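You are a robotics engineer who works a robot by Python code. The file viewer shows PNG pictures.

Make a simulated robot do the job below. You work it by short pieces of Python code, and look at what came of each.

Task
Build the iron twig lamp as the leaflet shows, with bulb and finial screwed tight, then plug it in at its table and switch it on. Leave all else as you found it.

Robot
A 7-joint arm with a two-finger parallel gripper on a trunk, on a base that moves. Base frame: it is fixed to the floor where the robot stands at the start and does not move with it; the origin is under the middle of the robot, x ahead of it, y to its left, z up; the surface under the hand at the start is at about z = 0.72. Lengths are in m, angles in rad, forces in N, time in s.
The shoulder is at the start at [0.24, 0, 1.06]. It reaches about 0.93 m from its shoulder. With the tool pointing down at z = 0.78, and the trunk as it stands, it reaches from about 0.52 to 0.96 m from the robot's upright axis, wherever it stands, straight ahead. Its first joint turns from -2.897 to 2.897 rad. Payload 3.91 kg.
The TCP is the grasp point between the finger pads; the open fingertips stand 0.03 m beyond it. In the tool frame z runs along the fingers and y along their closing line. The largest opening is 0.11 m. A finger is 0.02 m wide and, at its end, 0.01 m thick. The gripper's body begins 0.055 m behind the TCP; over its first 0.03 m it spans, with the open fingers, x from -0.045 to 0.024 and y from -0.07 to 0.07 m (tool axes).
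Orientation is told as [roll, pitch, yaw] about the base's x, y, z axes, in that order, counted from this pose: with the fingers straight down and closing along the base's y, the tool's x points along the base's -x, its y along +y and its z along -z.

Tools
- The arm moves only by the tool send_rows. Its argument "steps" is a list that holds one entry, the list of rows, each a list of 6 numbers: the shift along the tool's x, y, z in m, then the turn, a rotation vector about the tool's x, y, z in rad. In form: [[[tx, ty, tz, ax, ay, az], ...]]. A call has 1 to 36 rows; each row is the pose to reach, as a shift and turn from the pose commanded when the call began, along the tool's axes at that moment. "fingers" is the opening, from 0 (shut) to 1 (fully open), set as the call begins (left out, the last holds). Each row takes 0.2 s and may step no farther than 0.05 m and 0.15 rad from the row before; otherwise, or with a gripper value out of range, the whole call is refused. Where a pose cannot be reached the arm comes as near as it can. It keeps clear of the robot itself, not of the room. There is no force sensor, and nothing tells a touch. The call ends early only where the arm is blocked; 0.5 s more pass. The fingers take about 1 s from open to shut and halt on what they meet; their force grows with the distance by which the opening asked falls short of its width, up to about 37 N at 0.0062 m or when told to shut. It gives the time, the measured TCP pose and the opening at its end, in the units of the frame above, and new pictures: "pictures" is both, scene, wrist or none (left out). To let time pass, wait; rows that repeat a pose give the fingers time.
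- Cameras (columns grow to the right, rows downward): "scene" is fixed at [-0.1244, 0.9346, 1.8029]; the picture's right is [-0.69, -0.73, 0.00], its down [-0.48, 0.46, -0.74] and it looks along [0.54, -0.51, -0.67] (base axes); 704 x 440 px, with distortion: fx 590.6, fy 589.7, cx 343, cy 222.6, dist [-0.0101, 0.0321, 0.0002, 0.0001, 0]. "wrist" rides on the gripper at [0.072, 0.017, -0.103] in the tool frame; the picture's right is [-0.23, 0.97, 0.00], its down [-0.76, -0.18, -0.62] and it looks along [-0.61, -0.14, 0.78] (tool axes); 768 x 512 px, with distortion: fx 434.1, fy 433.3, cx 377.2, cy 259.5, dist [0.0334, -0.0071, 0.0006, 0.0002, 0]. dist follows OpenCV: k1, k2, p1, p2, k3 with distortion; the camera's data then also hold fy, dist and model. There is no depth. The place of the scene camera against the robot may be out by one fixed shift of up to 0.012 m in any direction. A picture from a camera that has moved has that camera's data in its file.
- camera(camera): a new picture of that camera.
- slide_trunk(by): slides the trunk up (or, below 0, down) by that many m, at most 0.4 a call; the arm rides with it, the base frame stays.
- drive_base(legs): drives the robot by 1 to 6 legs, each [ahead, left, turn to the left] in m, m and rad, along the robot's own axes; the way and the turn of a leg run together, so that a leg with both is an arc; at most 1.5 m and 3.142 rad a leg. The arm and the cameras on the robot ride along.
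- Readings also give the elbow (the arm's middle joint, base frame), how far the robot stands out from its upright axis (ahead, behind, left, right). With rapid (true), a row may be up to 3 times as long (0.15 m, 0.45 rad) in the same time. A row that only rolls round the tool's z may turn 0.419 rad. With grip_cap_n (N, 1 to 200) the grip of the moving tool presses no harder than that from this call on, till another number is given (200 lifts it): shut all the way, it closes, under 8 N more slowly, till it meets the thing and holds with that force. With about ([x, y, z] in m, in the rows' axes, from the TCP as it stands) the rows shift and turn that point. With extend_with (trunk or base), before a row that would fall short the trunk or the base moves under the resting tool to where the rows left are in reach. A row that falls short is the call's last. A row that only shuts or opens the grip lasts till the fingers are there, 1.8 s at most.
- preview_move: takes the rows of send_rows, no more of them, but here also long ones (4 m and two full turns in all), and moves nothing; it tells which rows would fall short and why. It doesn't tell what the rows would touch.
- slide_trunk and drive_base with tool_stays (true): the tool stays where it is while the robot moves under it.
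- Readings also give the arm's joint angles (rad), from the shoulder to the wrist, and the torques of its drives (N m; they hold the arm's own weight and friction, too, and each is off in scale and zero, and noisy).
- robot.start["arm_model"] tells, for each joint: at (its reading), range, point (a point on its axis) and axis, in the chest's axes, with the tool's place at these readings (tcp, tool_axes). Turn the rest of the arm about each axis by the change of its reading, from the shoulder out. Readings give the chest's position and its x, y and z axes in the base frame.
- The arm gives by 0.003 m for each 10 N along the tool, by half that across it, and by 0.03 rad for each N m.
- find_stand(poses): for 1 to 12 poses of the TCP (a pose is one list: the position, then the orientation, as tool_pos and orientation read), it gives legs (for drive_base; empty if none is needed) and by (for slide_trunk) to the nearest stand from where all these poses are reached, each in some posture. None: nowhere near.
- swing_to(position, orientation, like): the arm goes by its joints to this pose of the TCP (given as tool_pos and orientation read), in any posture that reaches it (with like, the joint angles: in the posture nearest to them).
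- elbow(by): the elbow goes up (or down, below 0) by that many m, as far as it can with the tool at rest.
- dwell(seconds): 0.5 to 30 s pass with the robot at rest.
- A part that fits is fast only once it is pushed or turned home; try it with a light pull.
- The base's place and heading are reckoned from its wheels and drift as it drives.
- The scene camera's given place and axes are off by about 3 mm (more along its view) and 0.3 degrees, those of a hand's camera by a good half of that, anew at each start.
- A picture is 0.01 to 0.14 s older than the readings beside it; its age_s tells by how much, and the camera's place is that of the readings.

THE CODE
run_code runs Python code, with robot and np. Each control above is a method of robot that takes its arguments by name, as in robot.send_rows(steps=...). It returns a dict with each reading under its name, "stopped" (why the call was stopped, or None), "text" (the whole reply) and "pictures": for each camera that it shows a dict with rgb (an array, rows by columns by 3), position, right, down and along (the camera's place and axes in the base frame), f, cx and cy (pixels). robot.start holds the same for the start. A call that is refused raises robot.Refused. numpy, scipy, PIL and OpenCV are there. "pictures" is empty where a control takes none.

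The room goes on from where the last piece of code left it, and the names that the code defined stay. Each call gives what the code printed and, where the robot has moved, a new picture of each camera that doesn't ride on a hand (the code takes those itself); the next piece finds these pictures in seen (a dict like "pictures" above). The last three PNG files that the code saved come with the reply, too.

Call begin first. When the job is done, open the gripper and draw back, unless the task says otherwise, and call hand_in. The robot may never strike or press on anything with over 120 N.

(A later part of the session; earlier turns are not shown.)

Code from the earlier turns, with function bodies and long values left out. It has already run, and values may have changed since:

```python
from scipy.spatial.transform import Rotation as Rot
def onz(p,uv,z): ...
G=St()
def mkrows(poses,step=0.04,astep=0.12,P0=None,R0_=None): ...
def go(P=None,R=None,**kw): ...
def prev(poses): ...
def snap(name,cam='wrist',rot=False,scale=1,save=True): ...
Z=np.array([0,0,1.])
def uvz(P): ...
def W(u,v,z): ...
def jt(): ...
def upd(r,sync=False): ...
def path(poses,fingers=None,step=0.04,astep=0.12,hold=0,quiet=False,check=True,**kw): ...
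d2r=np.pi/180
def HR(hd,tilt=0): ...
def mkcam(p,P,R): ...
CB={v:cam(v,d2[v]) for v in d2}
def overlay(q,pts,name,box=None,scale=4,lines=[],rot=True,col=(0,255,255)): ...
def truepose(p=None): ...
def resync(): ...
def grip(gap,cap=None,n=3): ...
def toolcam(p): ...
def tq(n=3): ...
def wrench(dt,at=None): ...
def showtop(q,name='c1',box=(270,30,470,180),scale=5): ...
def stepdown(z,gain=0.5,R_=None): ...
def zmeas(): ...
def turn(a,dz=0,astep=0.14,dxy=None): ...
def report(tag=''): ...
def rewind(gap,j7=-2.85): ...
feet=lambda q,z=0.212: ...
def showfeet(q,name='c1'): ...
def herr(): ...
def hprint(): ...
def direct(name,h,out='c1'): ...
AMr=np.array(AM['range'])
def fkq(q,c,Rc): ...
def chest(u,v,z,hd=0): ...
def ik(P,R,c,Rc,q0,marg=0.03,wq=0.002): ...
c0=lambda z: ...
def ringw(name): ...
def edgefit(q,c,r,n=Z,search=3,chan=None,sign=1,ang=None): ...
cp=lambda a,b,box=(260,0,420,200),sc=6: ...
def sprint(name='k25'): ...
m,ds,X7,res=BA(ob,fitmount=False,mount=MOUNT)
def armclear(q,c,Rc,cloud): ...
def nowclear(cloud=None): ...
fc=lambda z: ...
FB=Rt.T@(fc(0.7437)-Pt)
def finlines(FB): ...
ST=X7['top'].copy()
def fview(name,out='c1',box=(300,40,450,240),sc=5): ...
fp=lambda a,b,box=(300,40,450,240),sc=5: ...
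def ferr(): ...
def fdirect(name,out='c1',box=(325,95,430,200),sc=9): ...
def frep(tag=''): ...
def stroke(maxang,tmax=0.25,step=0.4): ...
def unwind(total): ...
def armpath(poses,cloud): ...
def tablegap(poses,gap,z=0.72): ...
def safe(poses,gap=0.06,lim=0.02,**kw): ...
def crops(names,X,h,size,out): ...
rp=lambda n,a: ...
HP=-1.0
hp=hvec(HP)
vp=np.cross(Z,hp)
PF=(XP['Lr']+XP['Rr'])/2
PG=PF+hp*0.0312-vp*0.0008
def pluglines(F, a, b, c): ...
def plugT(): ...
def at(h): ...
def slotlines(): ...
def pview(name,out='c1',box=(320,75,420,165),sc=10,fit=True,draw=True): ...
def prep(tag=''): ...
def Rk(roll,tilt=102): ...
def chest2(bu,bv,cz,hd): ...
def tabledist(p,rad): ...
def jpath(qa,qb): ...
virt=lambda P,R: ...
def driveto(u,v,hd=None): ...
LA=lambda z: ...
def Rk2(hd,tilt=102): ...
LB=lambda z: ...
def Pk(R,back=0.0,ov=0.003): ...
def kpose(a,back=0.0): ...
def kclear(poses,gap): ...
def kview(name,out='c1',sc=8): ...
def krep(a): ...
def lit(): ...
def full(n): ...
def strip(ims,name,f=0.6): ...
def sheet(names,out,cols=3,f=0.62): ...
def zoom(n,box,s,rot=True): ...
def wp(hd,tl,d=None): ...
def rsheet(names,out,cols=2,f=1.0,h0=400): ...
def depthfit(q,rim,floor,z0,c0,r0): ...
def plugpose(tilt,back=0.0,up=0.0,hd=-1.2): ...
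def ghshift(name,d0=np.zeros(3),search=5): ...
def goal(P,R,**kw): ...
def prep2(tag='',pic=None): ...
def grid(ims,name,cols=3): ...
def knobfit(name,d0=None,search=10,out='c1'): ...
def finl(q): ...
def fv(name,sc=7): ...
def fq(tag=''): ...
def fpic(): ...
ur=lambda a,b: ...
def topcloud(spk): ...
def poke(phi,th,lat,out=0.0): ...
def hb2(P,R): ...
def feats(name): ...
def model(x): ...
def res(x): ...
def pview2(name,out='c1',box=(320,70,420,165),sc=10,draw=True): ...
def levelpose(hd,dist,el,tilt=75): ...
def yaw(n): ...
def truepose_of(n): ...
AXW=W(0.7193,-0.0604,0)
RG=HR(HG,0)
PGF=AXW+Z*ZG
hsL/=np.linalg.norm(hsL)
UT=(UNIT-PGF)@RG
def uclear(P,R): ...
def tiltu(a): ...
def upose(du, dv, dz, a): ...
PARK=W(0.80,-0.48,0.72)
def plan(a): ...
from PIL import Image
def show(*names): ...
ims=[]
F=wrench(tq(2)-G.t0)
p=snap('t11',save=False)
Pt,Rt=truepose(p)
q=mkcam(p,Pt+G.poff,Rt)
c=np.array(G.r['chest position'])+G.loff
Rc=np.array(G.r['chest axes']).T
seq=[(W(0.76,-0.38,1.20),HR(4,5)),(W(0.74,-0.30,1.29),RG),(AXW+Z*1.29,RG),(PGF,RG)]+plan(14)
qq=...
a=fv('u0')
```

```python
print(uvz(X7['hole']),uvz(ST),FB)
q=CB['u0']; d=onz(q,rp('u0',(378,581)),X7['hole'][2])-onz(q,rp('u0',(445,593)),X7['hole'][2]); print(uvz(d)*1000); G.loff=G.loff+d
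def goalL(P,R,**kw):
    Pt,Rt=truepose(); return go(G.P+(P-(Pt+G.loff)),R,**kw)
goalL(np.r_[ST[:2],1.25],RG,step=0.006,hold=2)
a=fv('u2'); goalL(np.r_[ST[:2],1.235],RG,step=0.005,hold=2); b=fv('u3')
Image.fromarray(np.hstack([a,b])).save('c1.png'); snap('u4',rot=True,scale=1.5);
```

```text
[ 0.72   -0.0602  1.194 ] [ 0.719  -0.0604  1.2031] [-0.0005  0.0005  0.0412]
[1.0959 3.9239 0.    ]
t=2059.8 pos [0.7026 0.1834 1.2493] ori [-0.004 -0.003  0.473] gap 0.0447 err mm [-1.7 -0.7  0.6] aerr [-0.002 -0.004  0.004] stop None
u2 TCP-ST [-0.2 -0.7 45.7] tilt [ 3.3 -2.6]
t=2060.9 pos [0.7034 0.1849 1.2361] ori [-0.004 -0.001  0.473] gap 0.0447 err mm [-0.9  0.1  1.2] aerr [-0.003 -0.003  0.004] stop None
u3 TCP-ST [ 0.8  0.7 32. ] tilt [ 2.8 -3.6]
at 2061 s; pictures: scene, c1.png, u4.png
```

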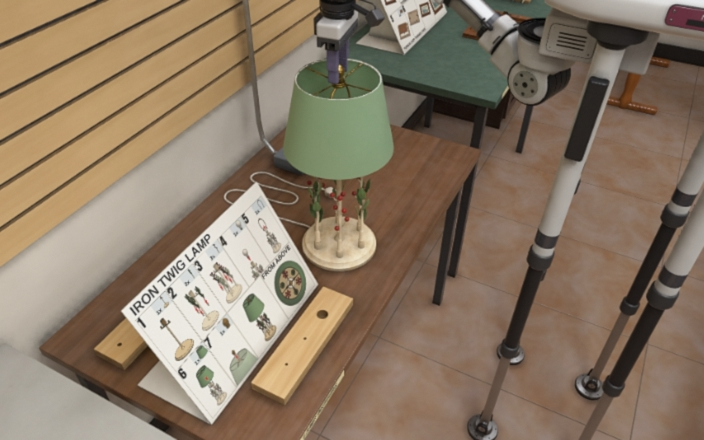

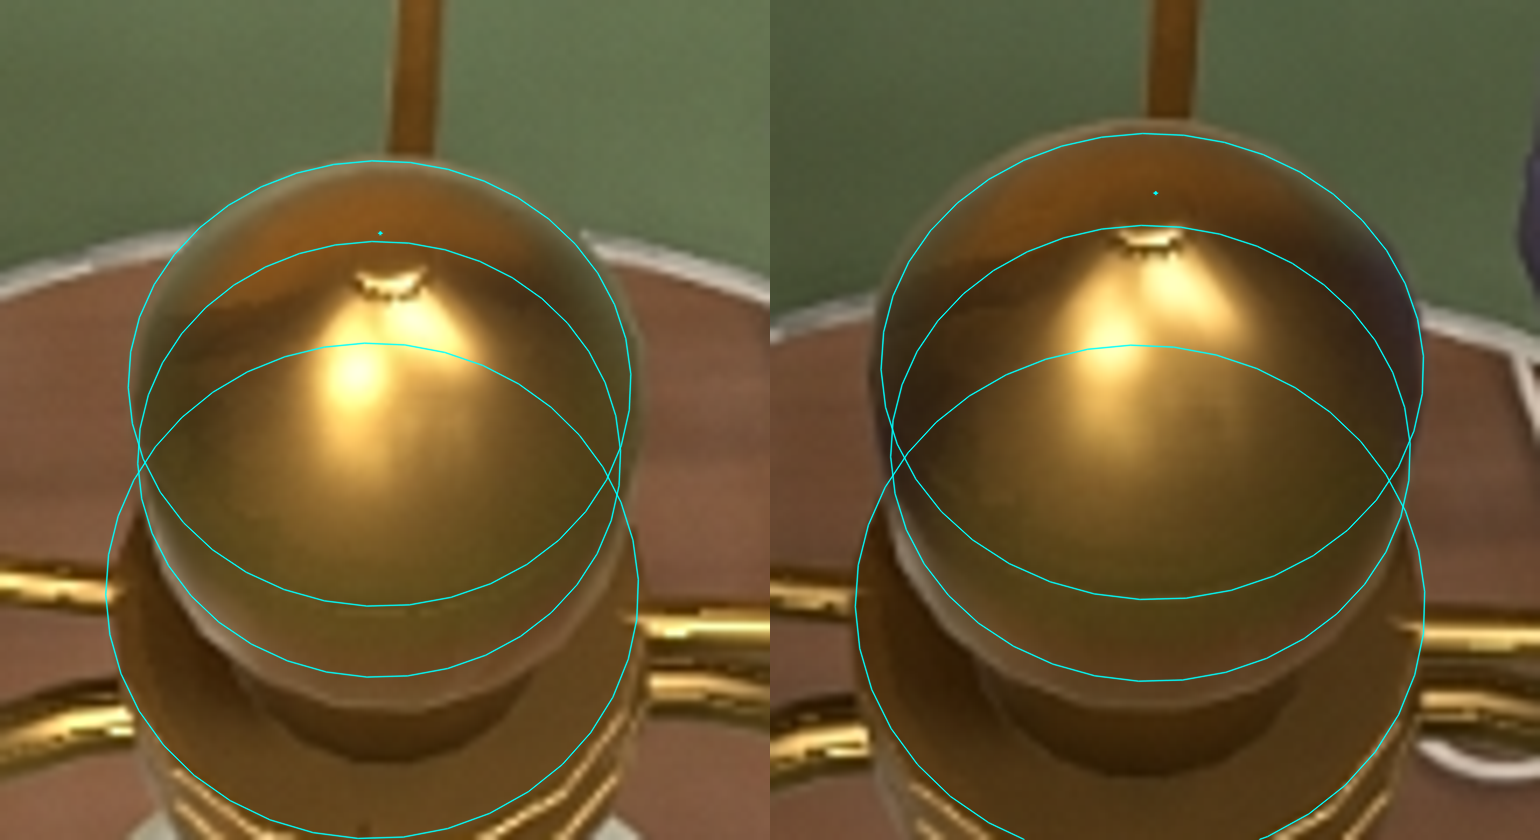

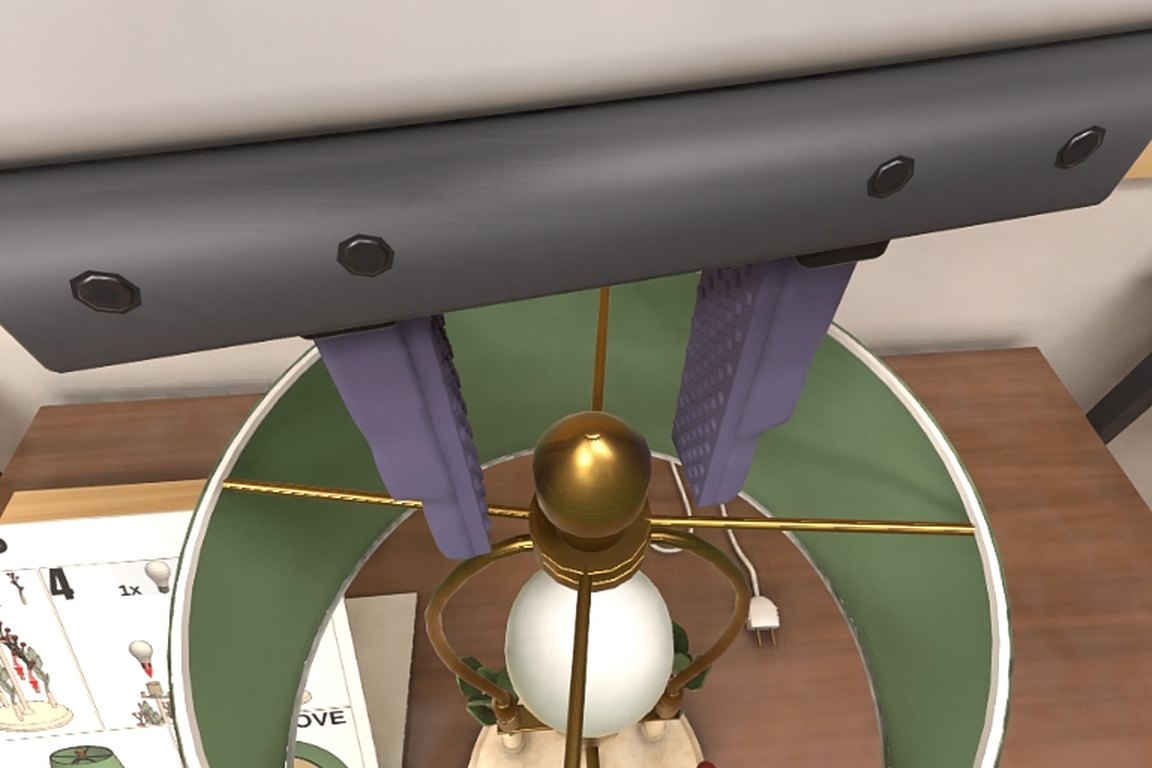

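```python
go(G.P+W(-0.0003,-0.0003,-0.0032),step=0.002,hold=2,quiet=True); G.t0=tq(3)
def feetcrop(n,sc=5): 
    I=overlay(toolcam(G.pics[n]),[],None,box=(290,5,470,85),scale=sc); return (255*np.clip(I/220.,0,1)**0.75).astype(np.uint8)
def urep(tag='',n='tmp'):
    F=wrench(tq(2)-G.t0); p=snap(n,save=False); Pt,Rt=truepose(p); ims.append(feetcrop(n,4))
    print(tag,'cmdz %.4f'%G.P[2],'TCP-AX',(uvz(Pt+G.loff-AXW)*1000).round(1),'tilt',(uvz(Rt[:,2])[:2]*1000).round(1),'F',F,'gap',G.r['finger_gap']); return F,Pt
ims=[]; urep('open')
grip(0.0,cap=6,n=6); urep('light'); grip(0.0,cap=200,n=4); F,P_seat=urep('full','useat'); CMD_seat=(G.P.copy(),G.R.copy())
for i in range(5):
    go(G.P+Z*0.0012,quiet=True,hold=1); F,Pt=urep('pull')
    if F[2]<-14: break
grid(ims,'c1',2)
```

```text
open cmdz 1.2317 TCP-AX [   0.1   -0.1 1232.5] tilt [ 2.5 -3.3] F [-0.18 -0.05  0.39  0.01 -0.04  0.  ] gap 0.0447
gap asked 0.0 got 0.024 None
light cmdz 1.2317 TCP-AX [   0.2   -0.6 1232.5] tilt [ 1.6 -3.1] F [ 0.36  0.12  0.27 -0.06  0.1  -0.01] gap 0.024
gap asked 0.0 got 0.0236 None
full cmdz 1.2317 TCP-AX [   0.2   -0.7 1232.5] tilt [ 2.5 -2.3] F [ 0.27  0.04  0.33 -0.06  0.07 -0.  ] gap 0.0236
pull cmdz 1.2329 TCP-AX [   0.4   -0.6 1232.6] tilt [ 1.4 -3.1] F [ 0.4   0.1  -2.71 -0.04  0.1   0.  ] gap 0.0236
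pull cmdz 1.2341 TCP-AX [   0.     0.2 1234.3] tilt [ 0.7 -3.6] F [ 0.05  0.06 -2.59 -0.04  0.04  0.01] gap 0.0236
pull cmdz 1.2353 TCP-AX [  -0.1    0.  1235.6] tilt [ 1.6 -3.7] F [ 0.22  0.24 -2.67 -0.07  0.09 -0.01] gap 0.0236
pull cmdz 1.2365 TCP-AX [  -0.6   -0.4 1236.8] tilt [ 3.9 -4.1] F [-0.18 -0.08 -2.42 -0.03 -0.09  0.  ] gap 0.0236
pull cmdz 1.2377 TCP-AX [   0.3   -0.2 1238.4] tilt [ 1.6 -3.8] F [ 0.05 -0.25 -3.25  0.03 -0.02  0.01] gap 0.0236
at 2076 s; pictures: scene, c1.png
```

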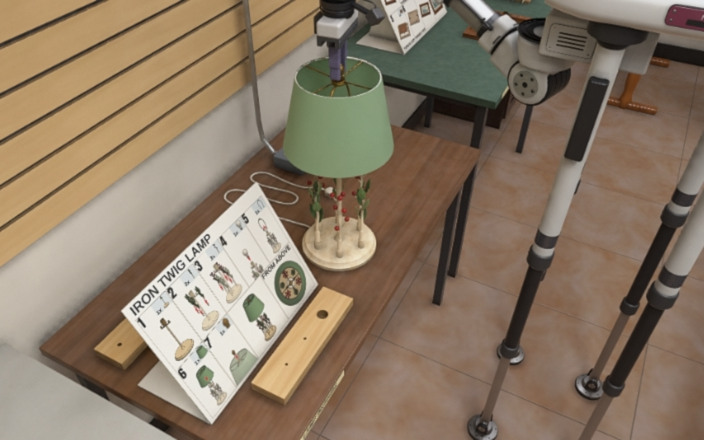

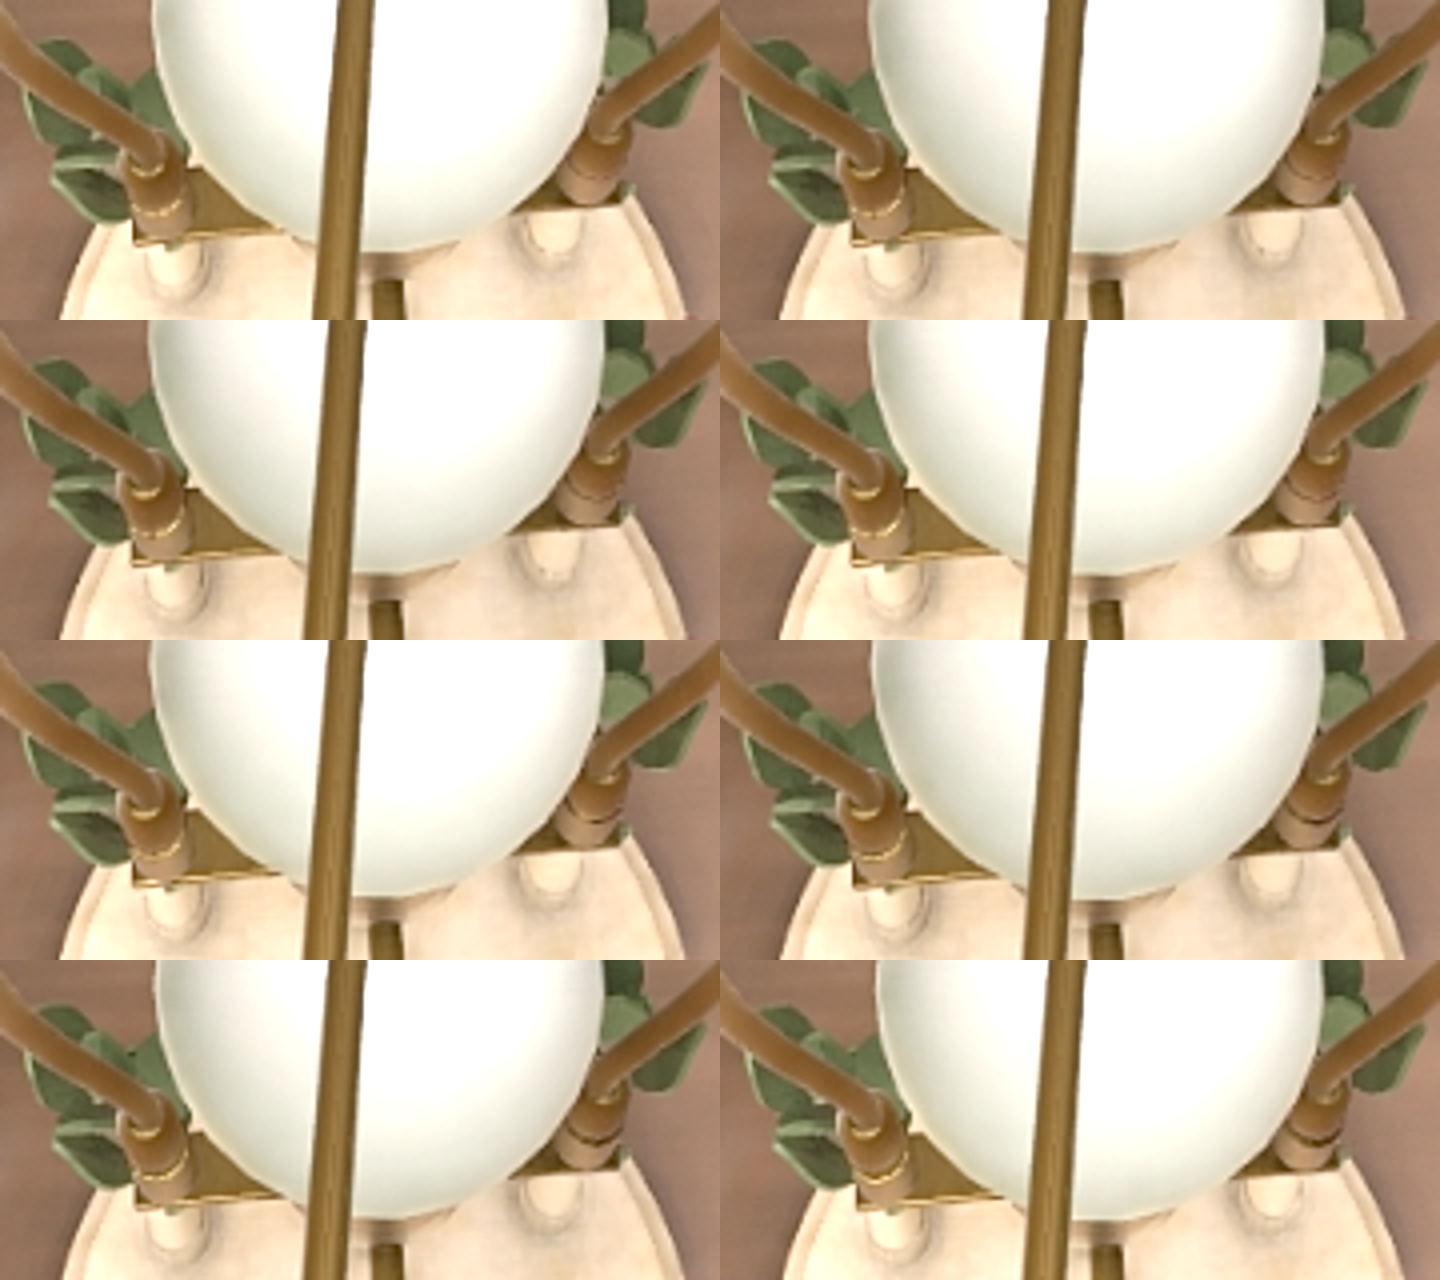

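```python
ims=[]
for dz in (0.004,0.004,0.003,0.005,0.008):
    go(G.P+Z*dz,step=0.002,quiet=True,hold=1); F,Pt=urep('lift','ul%d'%len(ims))
    if F[2]<-9: break
grid(ims,'c1',2); snap('u5',rot=True,scale=1.5);
```

```text
lift cmdz 1.2417 TCP-AX [   0.2   -0.9 1241.9] tilt [ 2.1 -4.5] F [-0.13  0.28 -2.07 -0.09 -0.   -0.01] gap 0.0236
lift cmdz 1.2457 TCP-AX [   0.2   -0.1 1246.3] tilt [ 1.9 -3.7] F [ 0.1   0.19 -1.69 -0.08  0.07  0.02] gap 0.0236
lift cmdz 1.2487 TCP-AX [  -0.1   -0.2 1249.1] tilt [ 1.5 -3. ] F [-0.28 -0.48 -2.25  0.09 -0.05  0.  ] gap 0.0236
lift cmdz 1.2537 TCP-AX [  -0.4    1.5 1253.8] tilt [ 1.9 -3.5] F [-0.27 -0.1  -2.42 -0.01 -0.06 -0.  ] gap 0.0236
lift cmdz 1.2617 TCP-AX [   0.2   -0.6 1262.6] tilt [ 2.  -2.9] F [-0.33 -0.19 -1.96  0.03 -0.05 -0.  ] gap 0.0236
at 2083 s; pictures: scene, c1.png, u5.png
```

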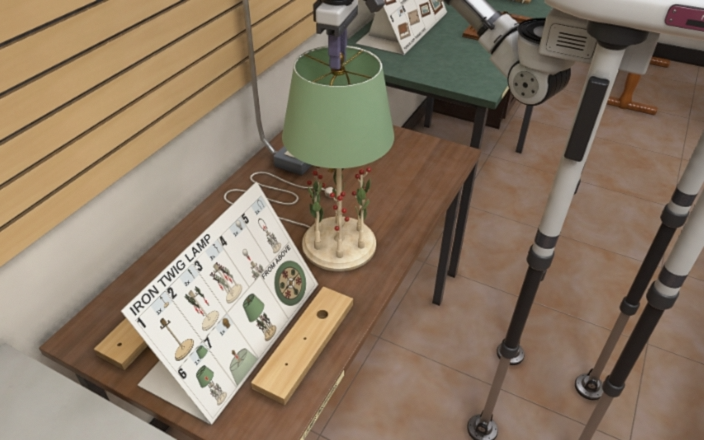

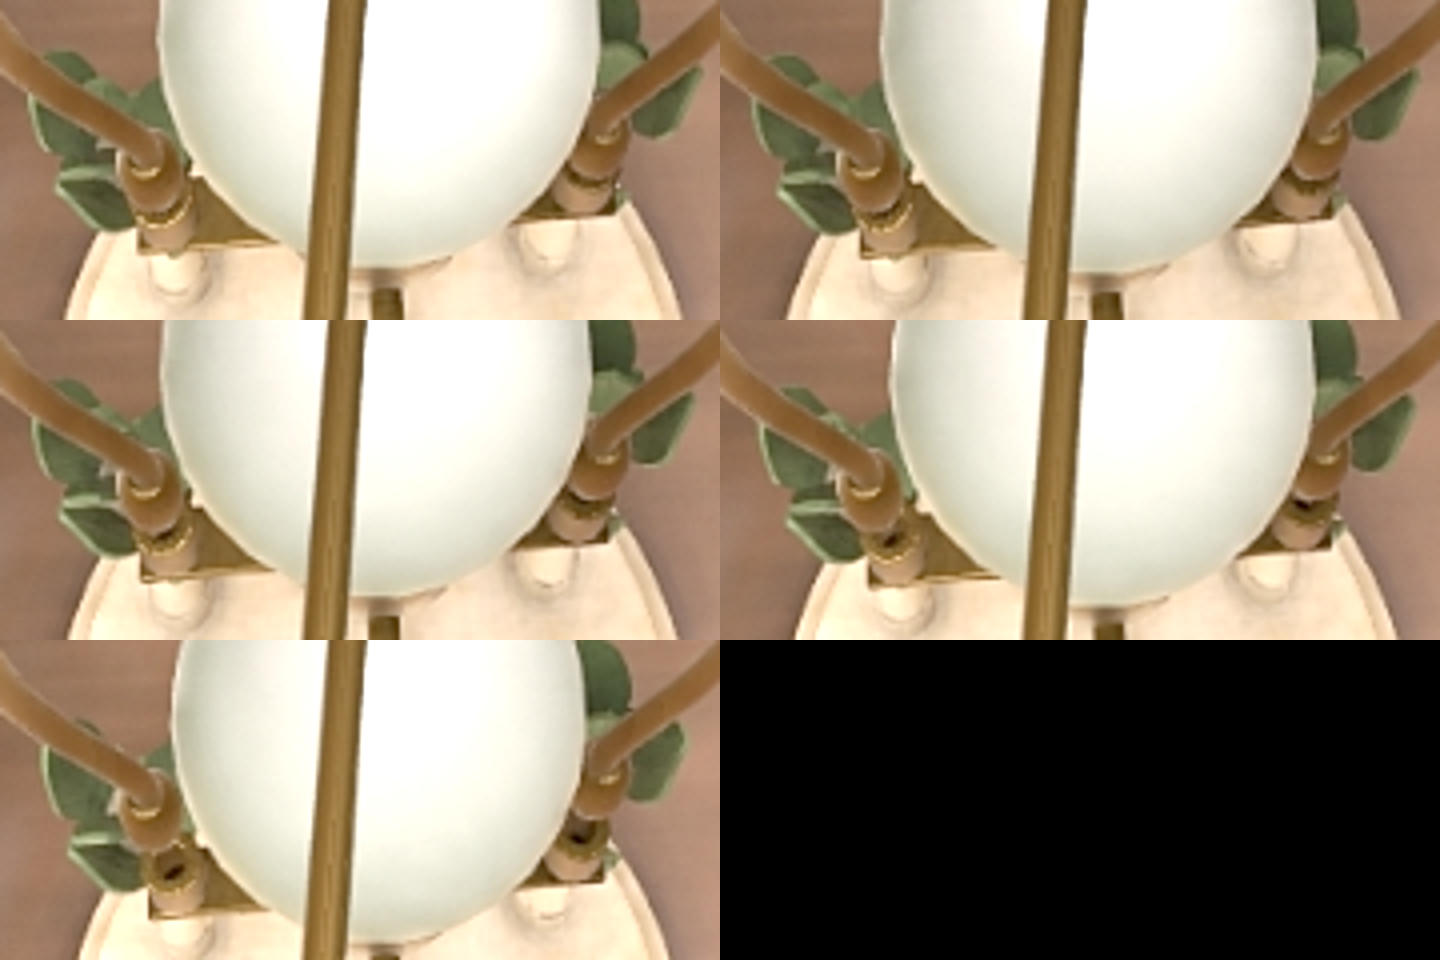

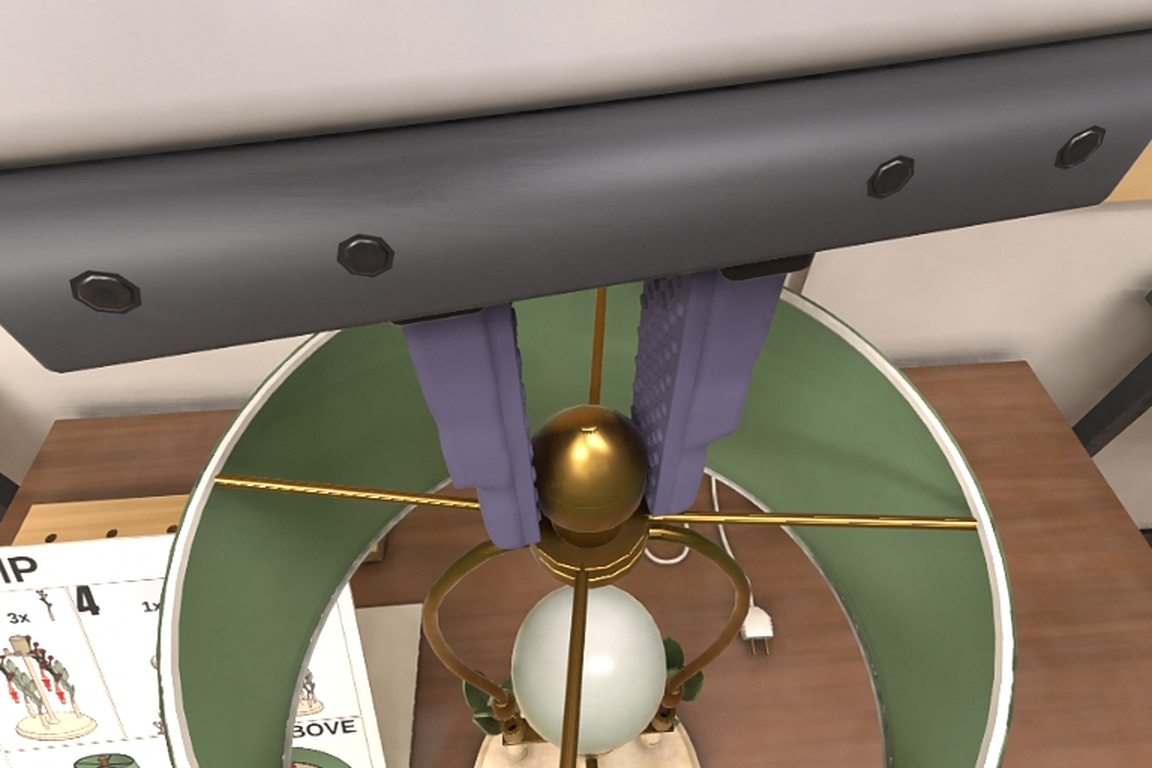

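```python
OFFU=G.P-(PGF+Z*0.03)   # commanded minus model, at this grip
print(uvz(OFFU)*1000)
PL=plan(13)
def ugo(ps,step=0.008,astep=0.02,**kw): return path([(P_+OFFU,R_) for P_,R_ in ps],step=step,astep=astep,**kw)
ugo(PL[1:2],step=0.005,hold=1); p=snap('u6',save=False)
ugo(PL[2:3],hold=1); p=snap('u7',save=False)
rs=[np.array(Image.fromarray(G.pics[n]['rgb']).rotate(180))[150:] for n in ('u6','u7')]
Image.fromarray(np.hstack(rs)).save('c1.png'); jt()
```

```text
[ 6.6329  7.4163 -1.3485]
t=2085.8 pos [0.6556 0.1687 1.263 ] ori [-0.003 -0.003  0.473] gap 0.0236 err mm [-1.  -0.   1.3] aerr [-0.001 -0.004  0.004] stop None
t=2087.6 pos [0.6607 0.1489 1.3118] ori [ 0.132 -0.024  0.472] gap 0.0236 err mm [-2.3 -0.5  1.5] aerr [-0.001 -0.005  0.005] stop None
q [ 0.41   2.051 -0.977  1.749  2.192 -1.854  1.485] elbow uvz [ 0.6662 -0.4204  1.3503] roll room [1.571, -4.538]
at 2088 s; pictures: scene, c1.png
```

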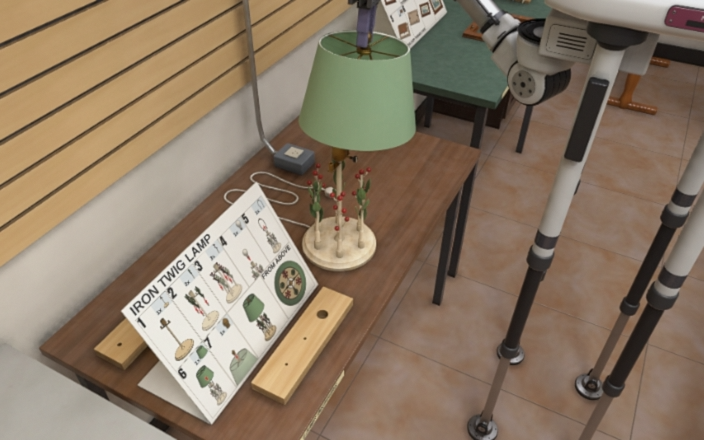

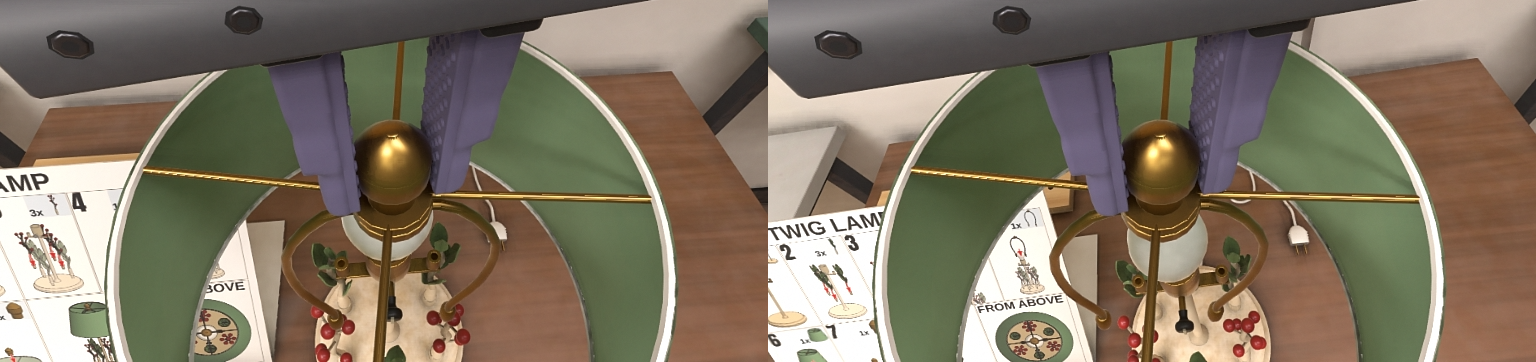

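```python
ugo(PL[3:5],hold=2); p=snap('u8',rot=True,scale=1.5); jt()
print(np.round(uclear(truepose()[0]+G.loff,G.R),3))
```

```text
t=2090.1 pos [0.6656 0.1373 1.3844] ori [ 0.221 -0.035  0.47 ] gap 0.0236 err mm [-1.6  0.6  1.6] aerr [-0.002 -0.003  0.005] stop None
q [ 0.424  2.11  -0.867  1.593  2.241 -1.92   1.436] elbow uvz [ 0.6517 -0.4226  1.3696] roll room [1.571, -4.363]
[0.036 0.423]
at 2090 s; pictures: scene, u8.png
```

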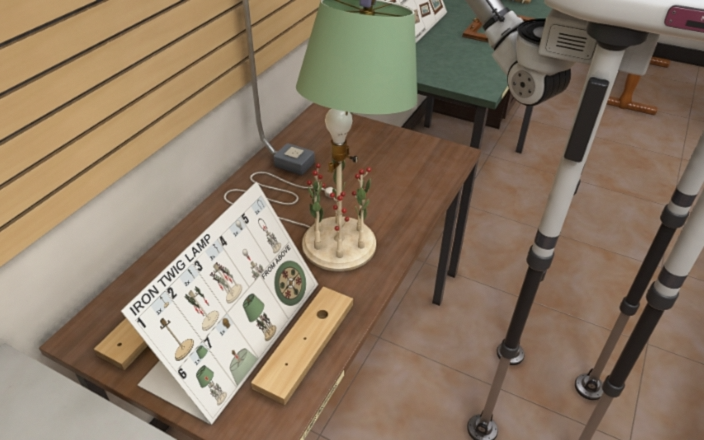

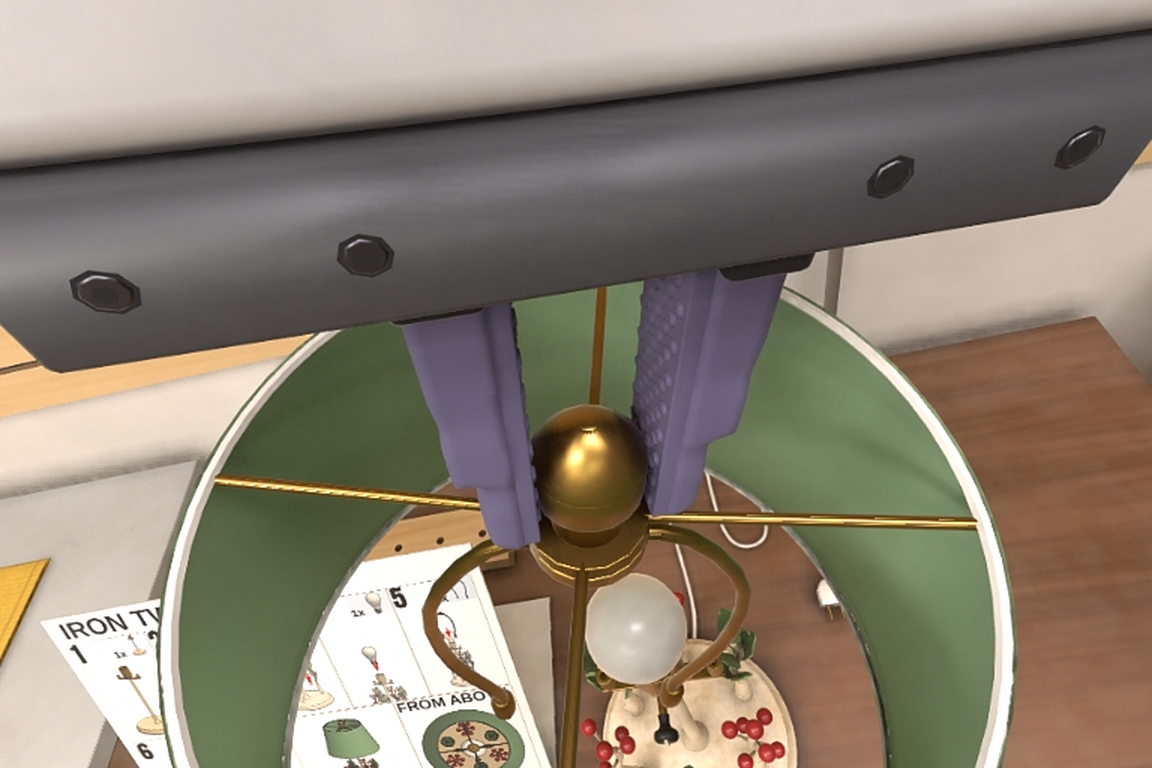

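```python
ps=[(P_+OFFU,R_) for P_,R_ in PL[5:]]
print(np.round(np.min([uclear(P_-OFFU,R_) for P_,R_ in mkrows(ps,0.01,0.05)],0),3))
ugo(PL[5:6],step=0.012,quiet=True); jt()
ugo(PL[6:7],step=0.012,quiet=True); jt()
ugo([(PARK+Z*0.33,RG)],step=0.012,quiet=True); ugo(PL[7:],step=0.008,hold=2); jt()
snap('u9',rot=True,scale=1.5); s=snap('s40','scene',scale=2)
```

```text
[0.039 0.041]
q [ 1.15   2.042 -0.752  1.682  2.412 -2.012  0.913] elbow uvz [ 0.518  -0.596   1.3515] roll room [0.175, -3.84]
q [ 1.351  1.937 -0.993  1.761  2.187 -1.944  0.546] elbow uvz [ 0.4722 -0.6419  1.316 ] roll room [0.175, -3.491]
t=2104.5 pos [ 0.9169 -0.1854  0.9997] ori [-0.002 -0.003  0.468] gap 0.0236 err mm [0.8 1.2 1. ] aerr [-0.    -0.004 -0.001] stop None
q [ 1.3    1.682 -1.548  1.944  1.681 -1.55   0.511] elbow uvz [ 0.4994 -0.6606  1.2068] roll room [2.443, -3.491]
at 2105 s; pictures: scene, u9.png, s40.png
```

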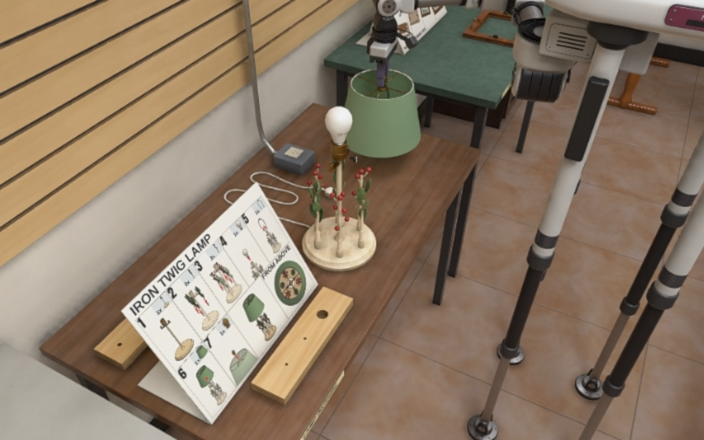

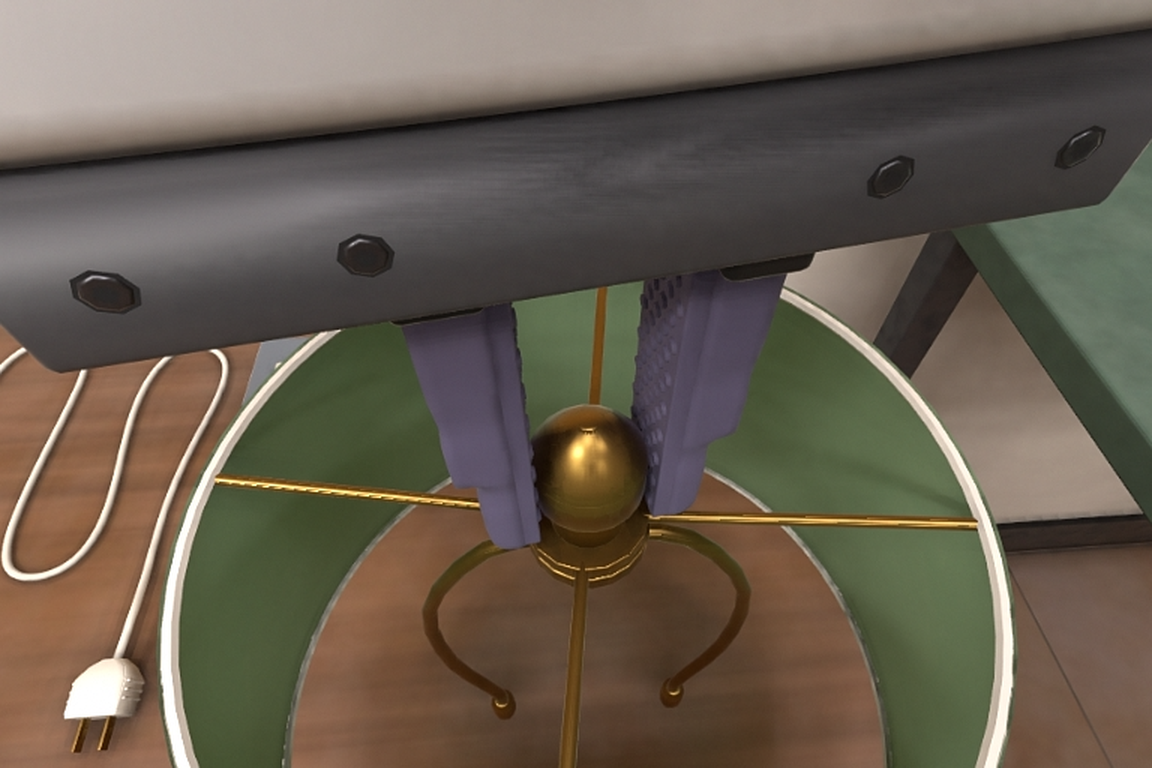

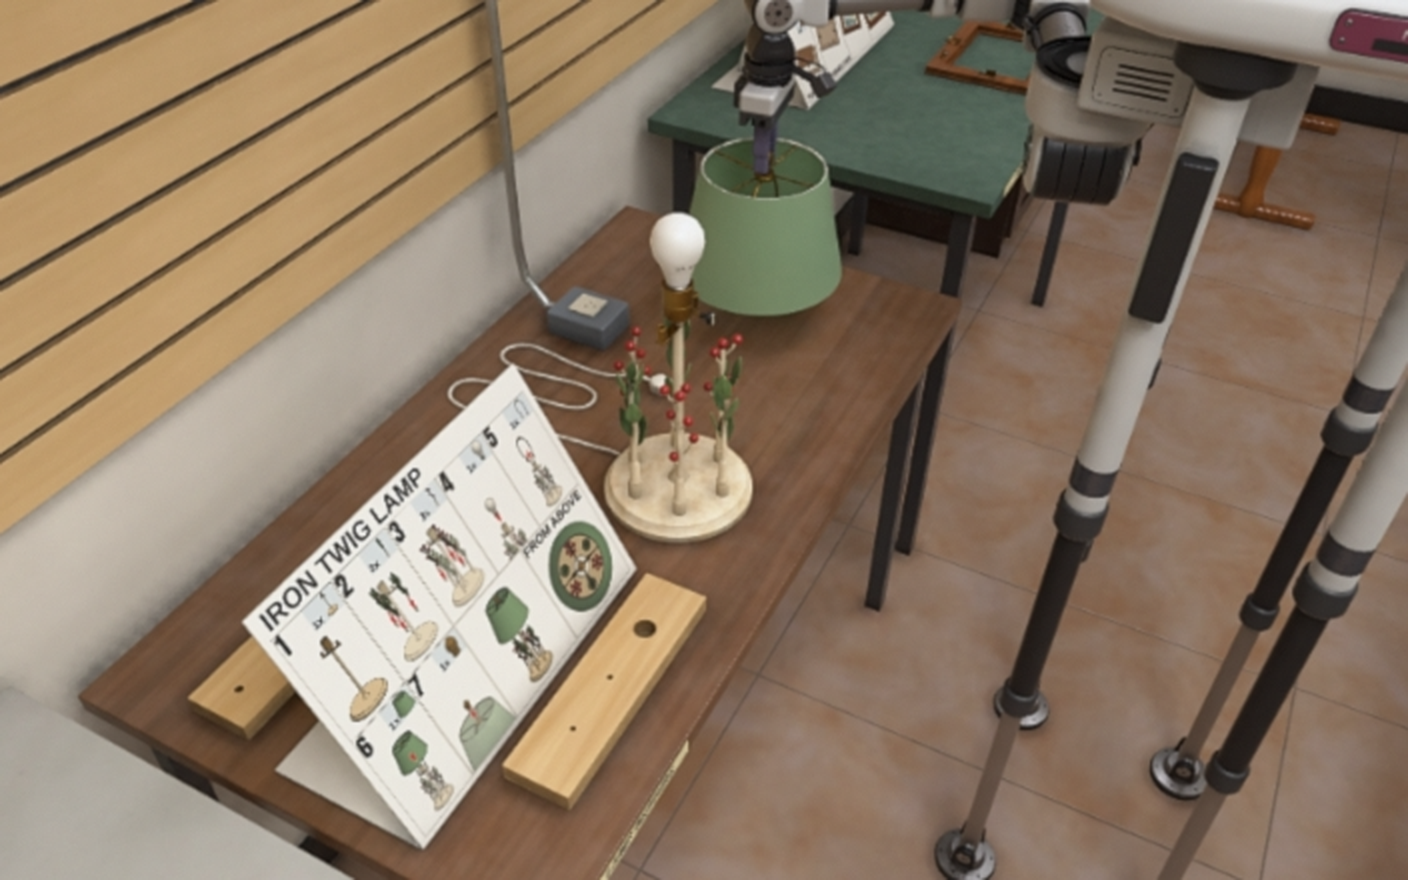

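```python
go(np.r_[G.P[:2],0.72+0.238+0.006],step=0.005,hold=2,quiet=True); G.t0=tq(4); ims=[]
def prk(tag=''):
    F=wrench(tq(2)-G.t0); Pt,Rt=truepose(); print(tag,'cmdz %.4f'%G.P[2],'TCP',(uvz(Pt+G.loff)*1000).round(1),'F',F,'gap',G.r['finger_gap']); return F
for i in range(12):
    go(G.P-Z*0.0008,quiet=True,hold=1); F=prk('down')
    if F[2]>2.0: break
snap('u10',rot=True,scale=1.5);
```

```text
down cmdz 0.9632 TCP [ 801.5 -479.7  964.1] F [-0.11 -0.11  0.18  0.03 -0.01  0.02] gap 0.0236
down cmdz 0.9624 TCP [ 802.4 -479.9  962.8] F [ 0.24 -0.11 -0.06  0.02  0.03  0.01] gap 0.0236
down cmdz 0.9616 TCP [ 802.4 -479.7  962.5] F [ 0.13 -0.19  0.19  0.06  0.02  0.02] gap 0.0236
down cmdz 0.9608 TCP [ 802.4 -479.7  962.5] F [ 0.42 -0.21 -0.03  0.04  0.08  0.03] gap 0.0236
down cmdz 0.9600 TCP [ 802.1 -480.   961.4] F [ 0.42 -0.05 -0.11  0.02  0.08  0.01] gap 0.0236
down cmdz 0.9592 TCP [ 801.8 -481.2  960.6] F [-0.06 -0.07 -0.05  0.03 -0.01  0.01] gap 0.0236
down cmdz 0.9584 TCP [ 801.9 -481.3  960.3] F [ 0.85 -0.53  2.05  0.09  0.19  0.03] gap 0.0236
at 2117 s; pictures: scene, u10.png
```

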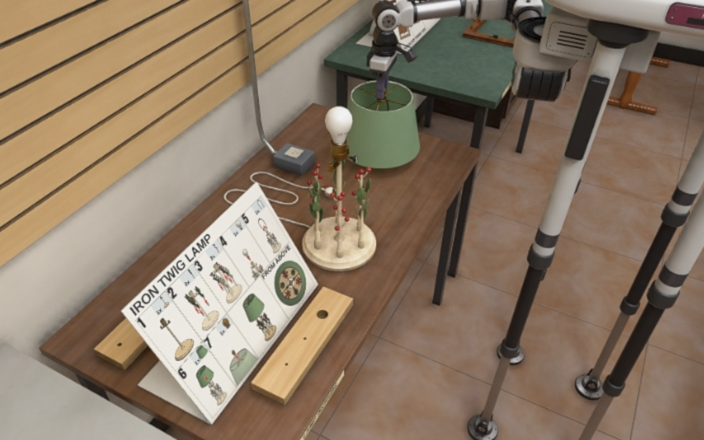

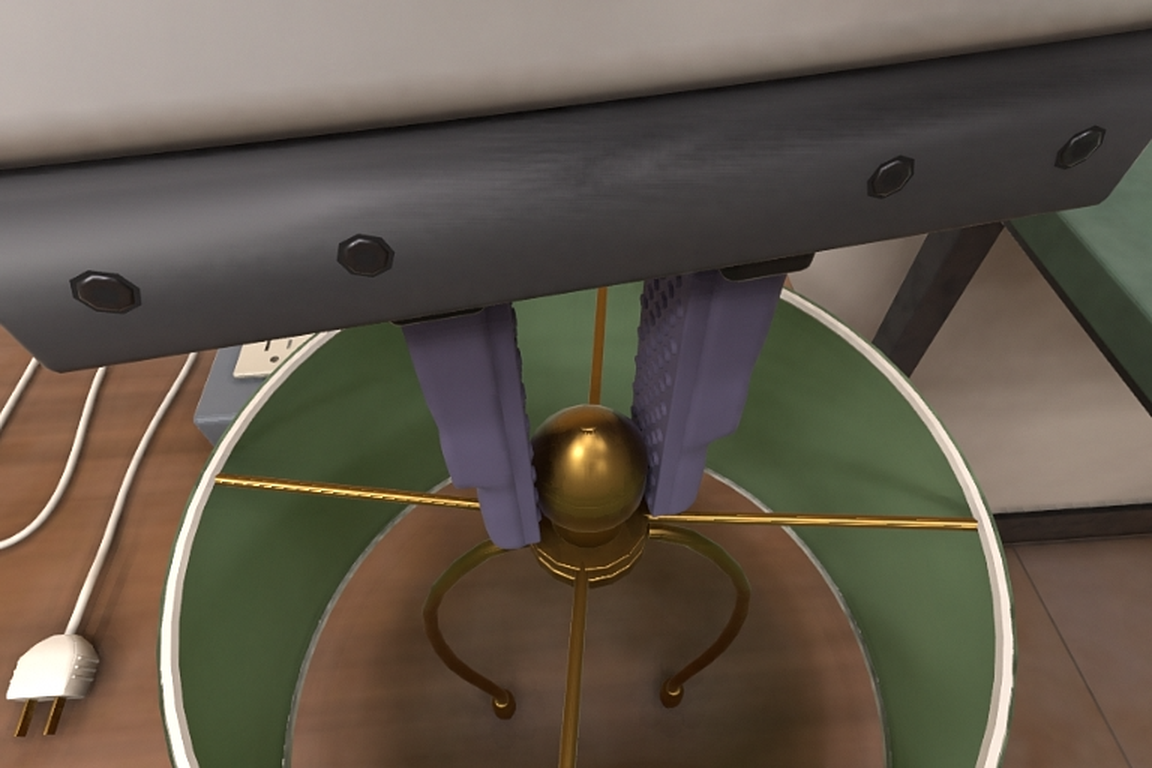

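```python
PV0=np.r_[G.P[:2],0.72]; PU0=G.P.copy(); RU0=G.R.copy()
def arcpose(a,dz=0.0):
    Q=Rot.from_rotvec(-hsL*a*d2r).as_matrix(); return (PV0+Q@(PU0-PV0)+Z*dz,Q@RU0)
print(uvz(arcpose(16)[0]))
for a in (3,6,9,12,14):
    path([arcpose(x) for x in (a-2,a-1,a)] if a<14 else [arcpose(13),arcpose(14)],hold=1,quiet=True); F=prk('a=%g'%a)
    if F[2]>9: break
snap('u11',rot=True,scale=1.2); s=snap('s41','scene',save=False)
Image.fromarray(s['rgb']).crop((320,50,470,200)).resize((900,900),Image.BICUBIC).save('c1.png')
```

```text
[ 0.7409 -0.472   0.9492]
a=3 cmdz 0.9581 TCP [ 789.5 -477.7  960. ] F [ 0.32 -0.29  3.61  0.01  0.11 -0.03] gap 0.0236
a=6 cmdz 0.9571 TCP [ 778.4 -480.   958.9] F [ 0.61 -1.    7.48  0.06  0.47  0.02] gap 0.0236
a=9 cmdz 0.9555 TCP [ 764.9 -478.9  957.7] F [ 0.94 -1.21  8.53  0.08  0.69  0.01] gap 0.0236
a=12 cmdz 0.9532 TCP [ 752.3 -479.1  955.6] F [-0.4  -0.4  15.97  0.03  0.74  0.01] gap 0.0236
at 2123 s; pictures: scene, u11.png, c1.png
```

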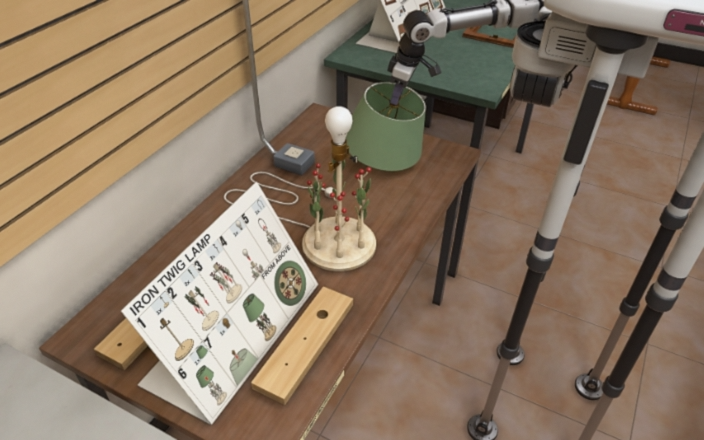

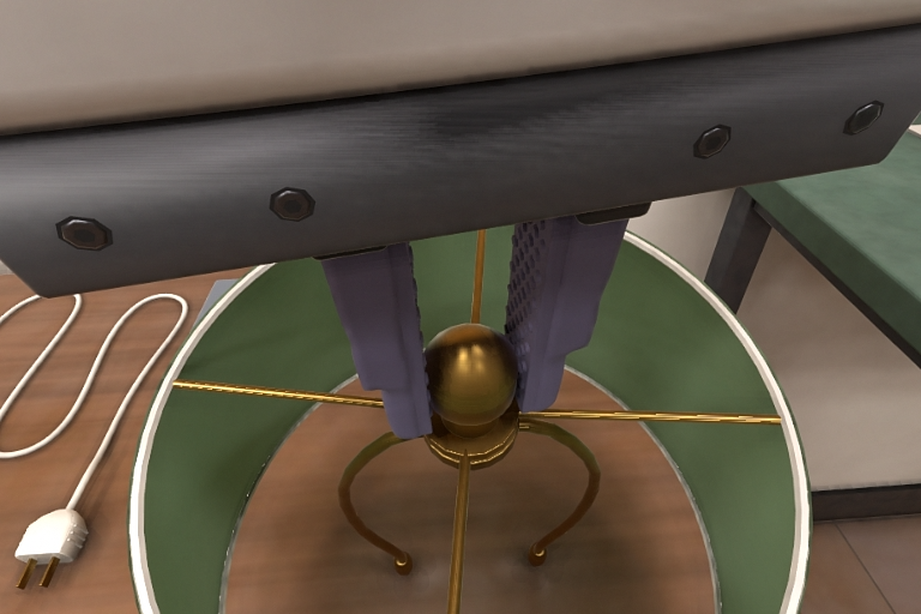

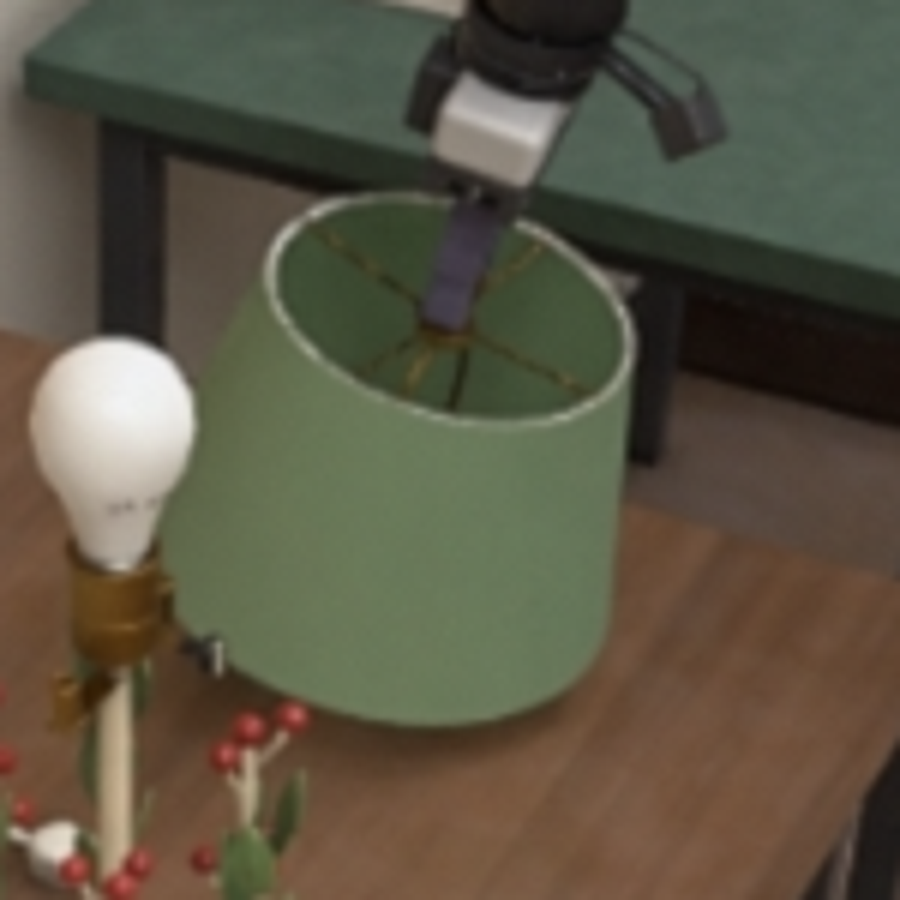

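```python
G.t0=tq(3)
path([arcpose(12,0.0006)],hold=1,quiet=True); prk('ease'); G.t0=tq(3)
def vpic(n):
    p=snap(n,save=False); I=overlay(toolcam(p),[],None,box=(240,0,520,200),scale=2); ims.append((255*np.clip(I/200.,0,1)**0.75).astype(np.uint8))
ims=[]; vpic('tmp')
for a in (13.5,14.5,15.2,15.8,16.3):
    path([arcpose(a,0.0006)],hold=1,quiet=True); F=prk('a=%g'%a); vpic('tmp')
    if F[2]>7: break
grid(ims,'c1',3); AEND=a
s=snap('s41','scene',save=False)
Image.fromarray(s['rgb']).crop((320,50,470,200)).resize((900,900),Image.BICUBIC).save('c2.png')
```

```text
ease cmdz 0.9538 TCP [ 751.7 -478.6  955.3] F [ 0.86 -0.34 -2.14  0.03  0.04  0.01] gap 0.0236
a=13.5 cmdz 0.9524 TCP [ 746.2 -478.5  953.2] F [1.1  0.03 1.33 0.01 0.37 0.04] gap 0.0236
a=14.5 cmdz 0.9514 TCP [ 742.9 -479.2  952.6] F [ 0.11  0.98  1.38 -0.12  0.16  0.01] gap 0.0236
a=15.2 cmdz 0.9507 TCP [ 738.9 -479.7  951.7] F [-0.12  0.18  0.39 -0.12  0.11 -0.01] gap 0.0236
a=15.8 cmdz 0.9500 TCP [ 736.9 -478.6  950.3] F [ 0.15  0.11  0.67 -0.06  0.21  0.01] gap 0.0236
a=16.3 cmdz 0.9494 TCP [ 734.9 -479.5  949.9] F [-0.54  0.93  0.99 -0.09  0.18 -0.04] gap 0.0236
at 2131 s; pictures: scene, c1.png, c2.png
```

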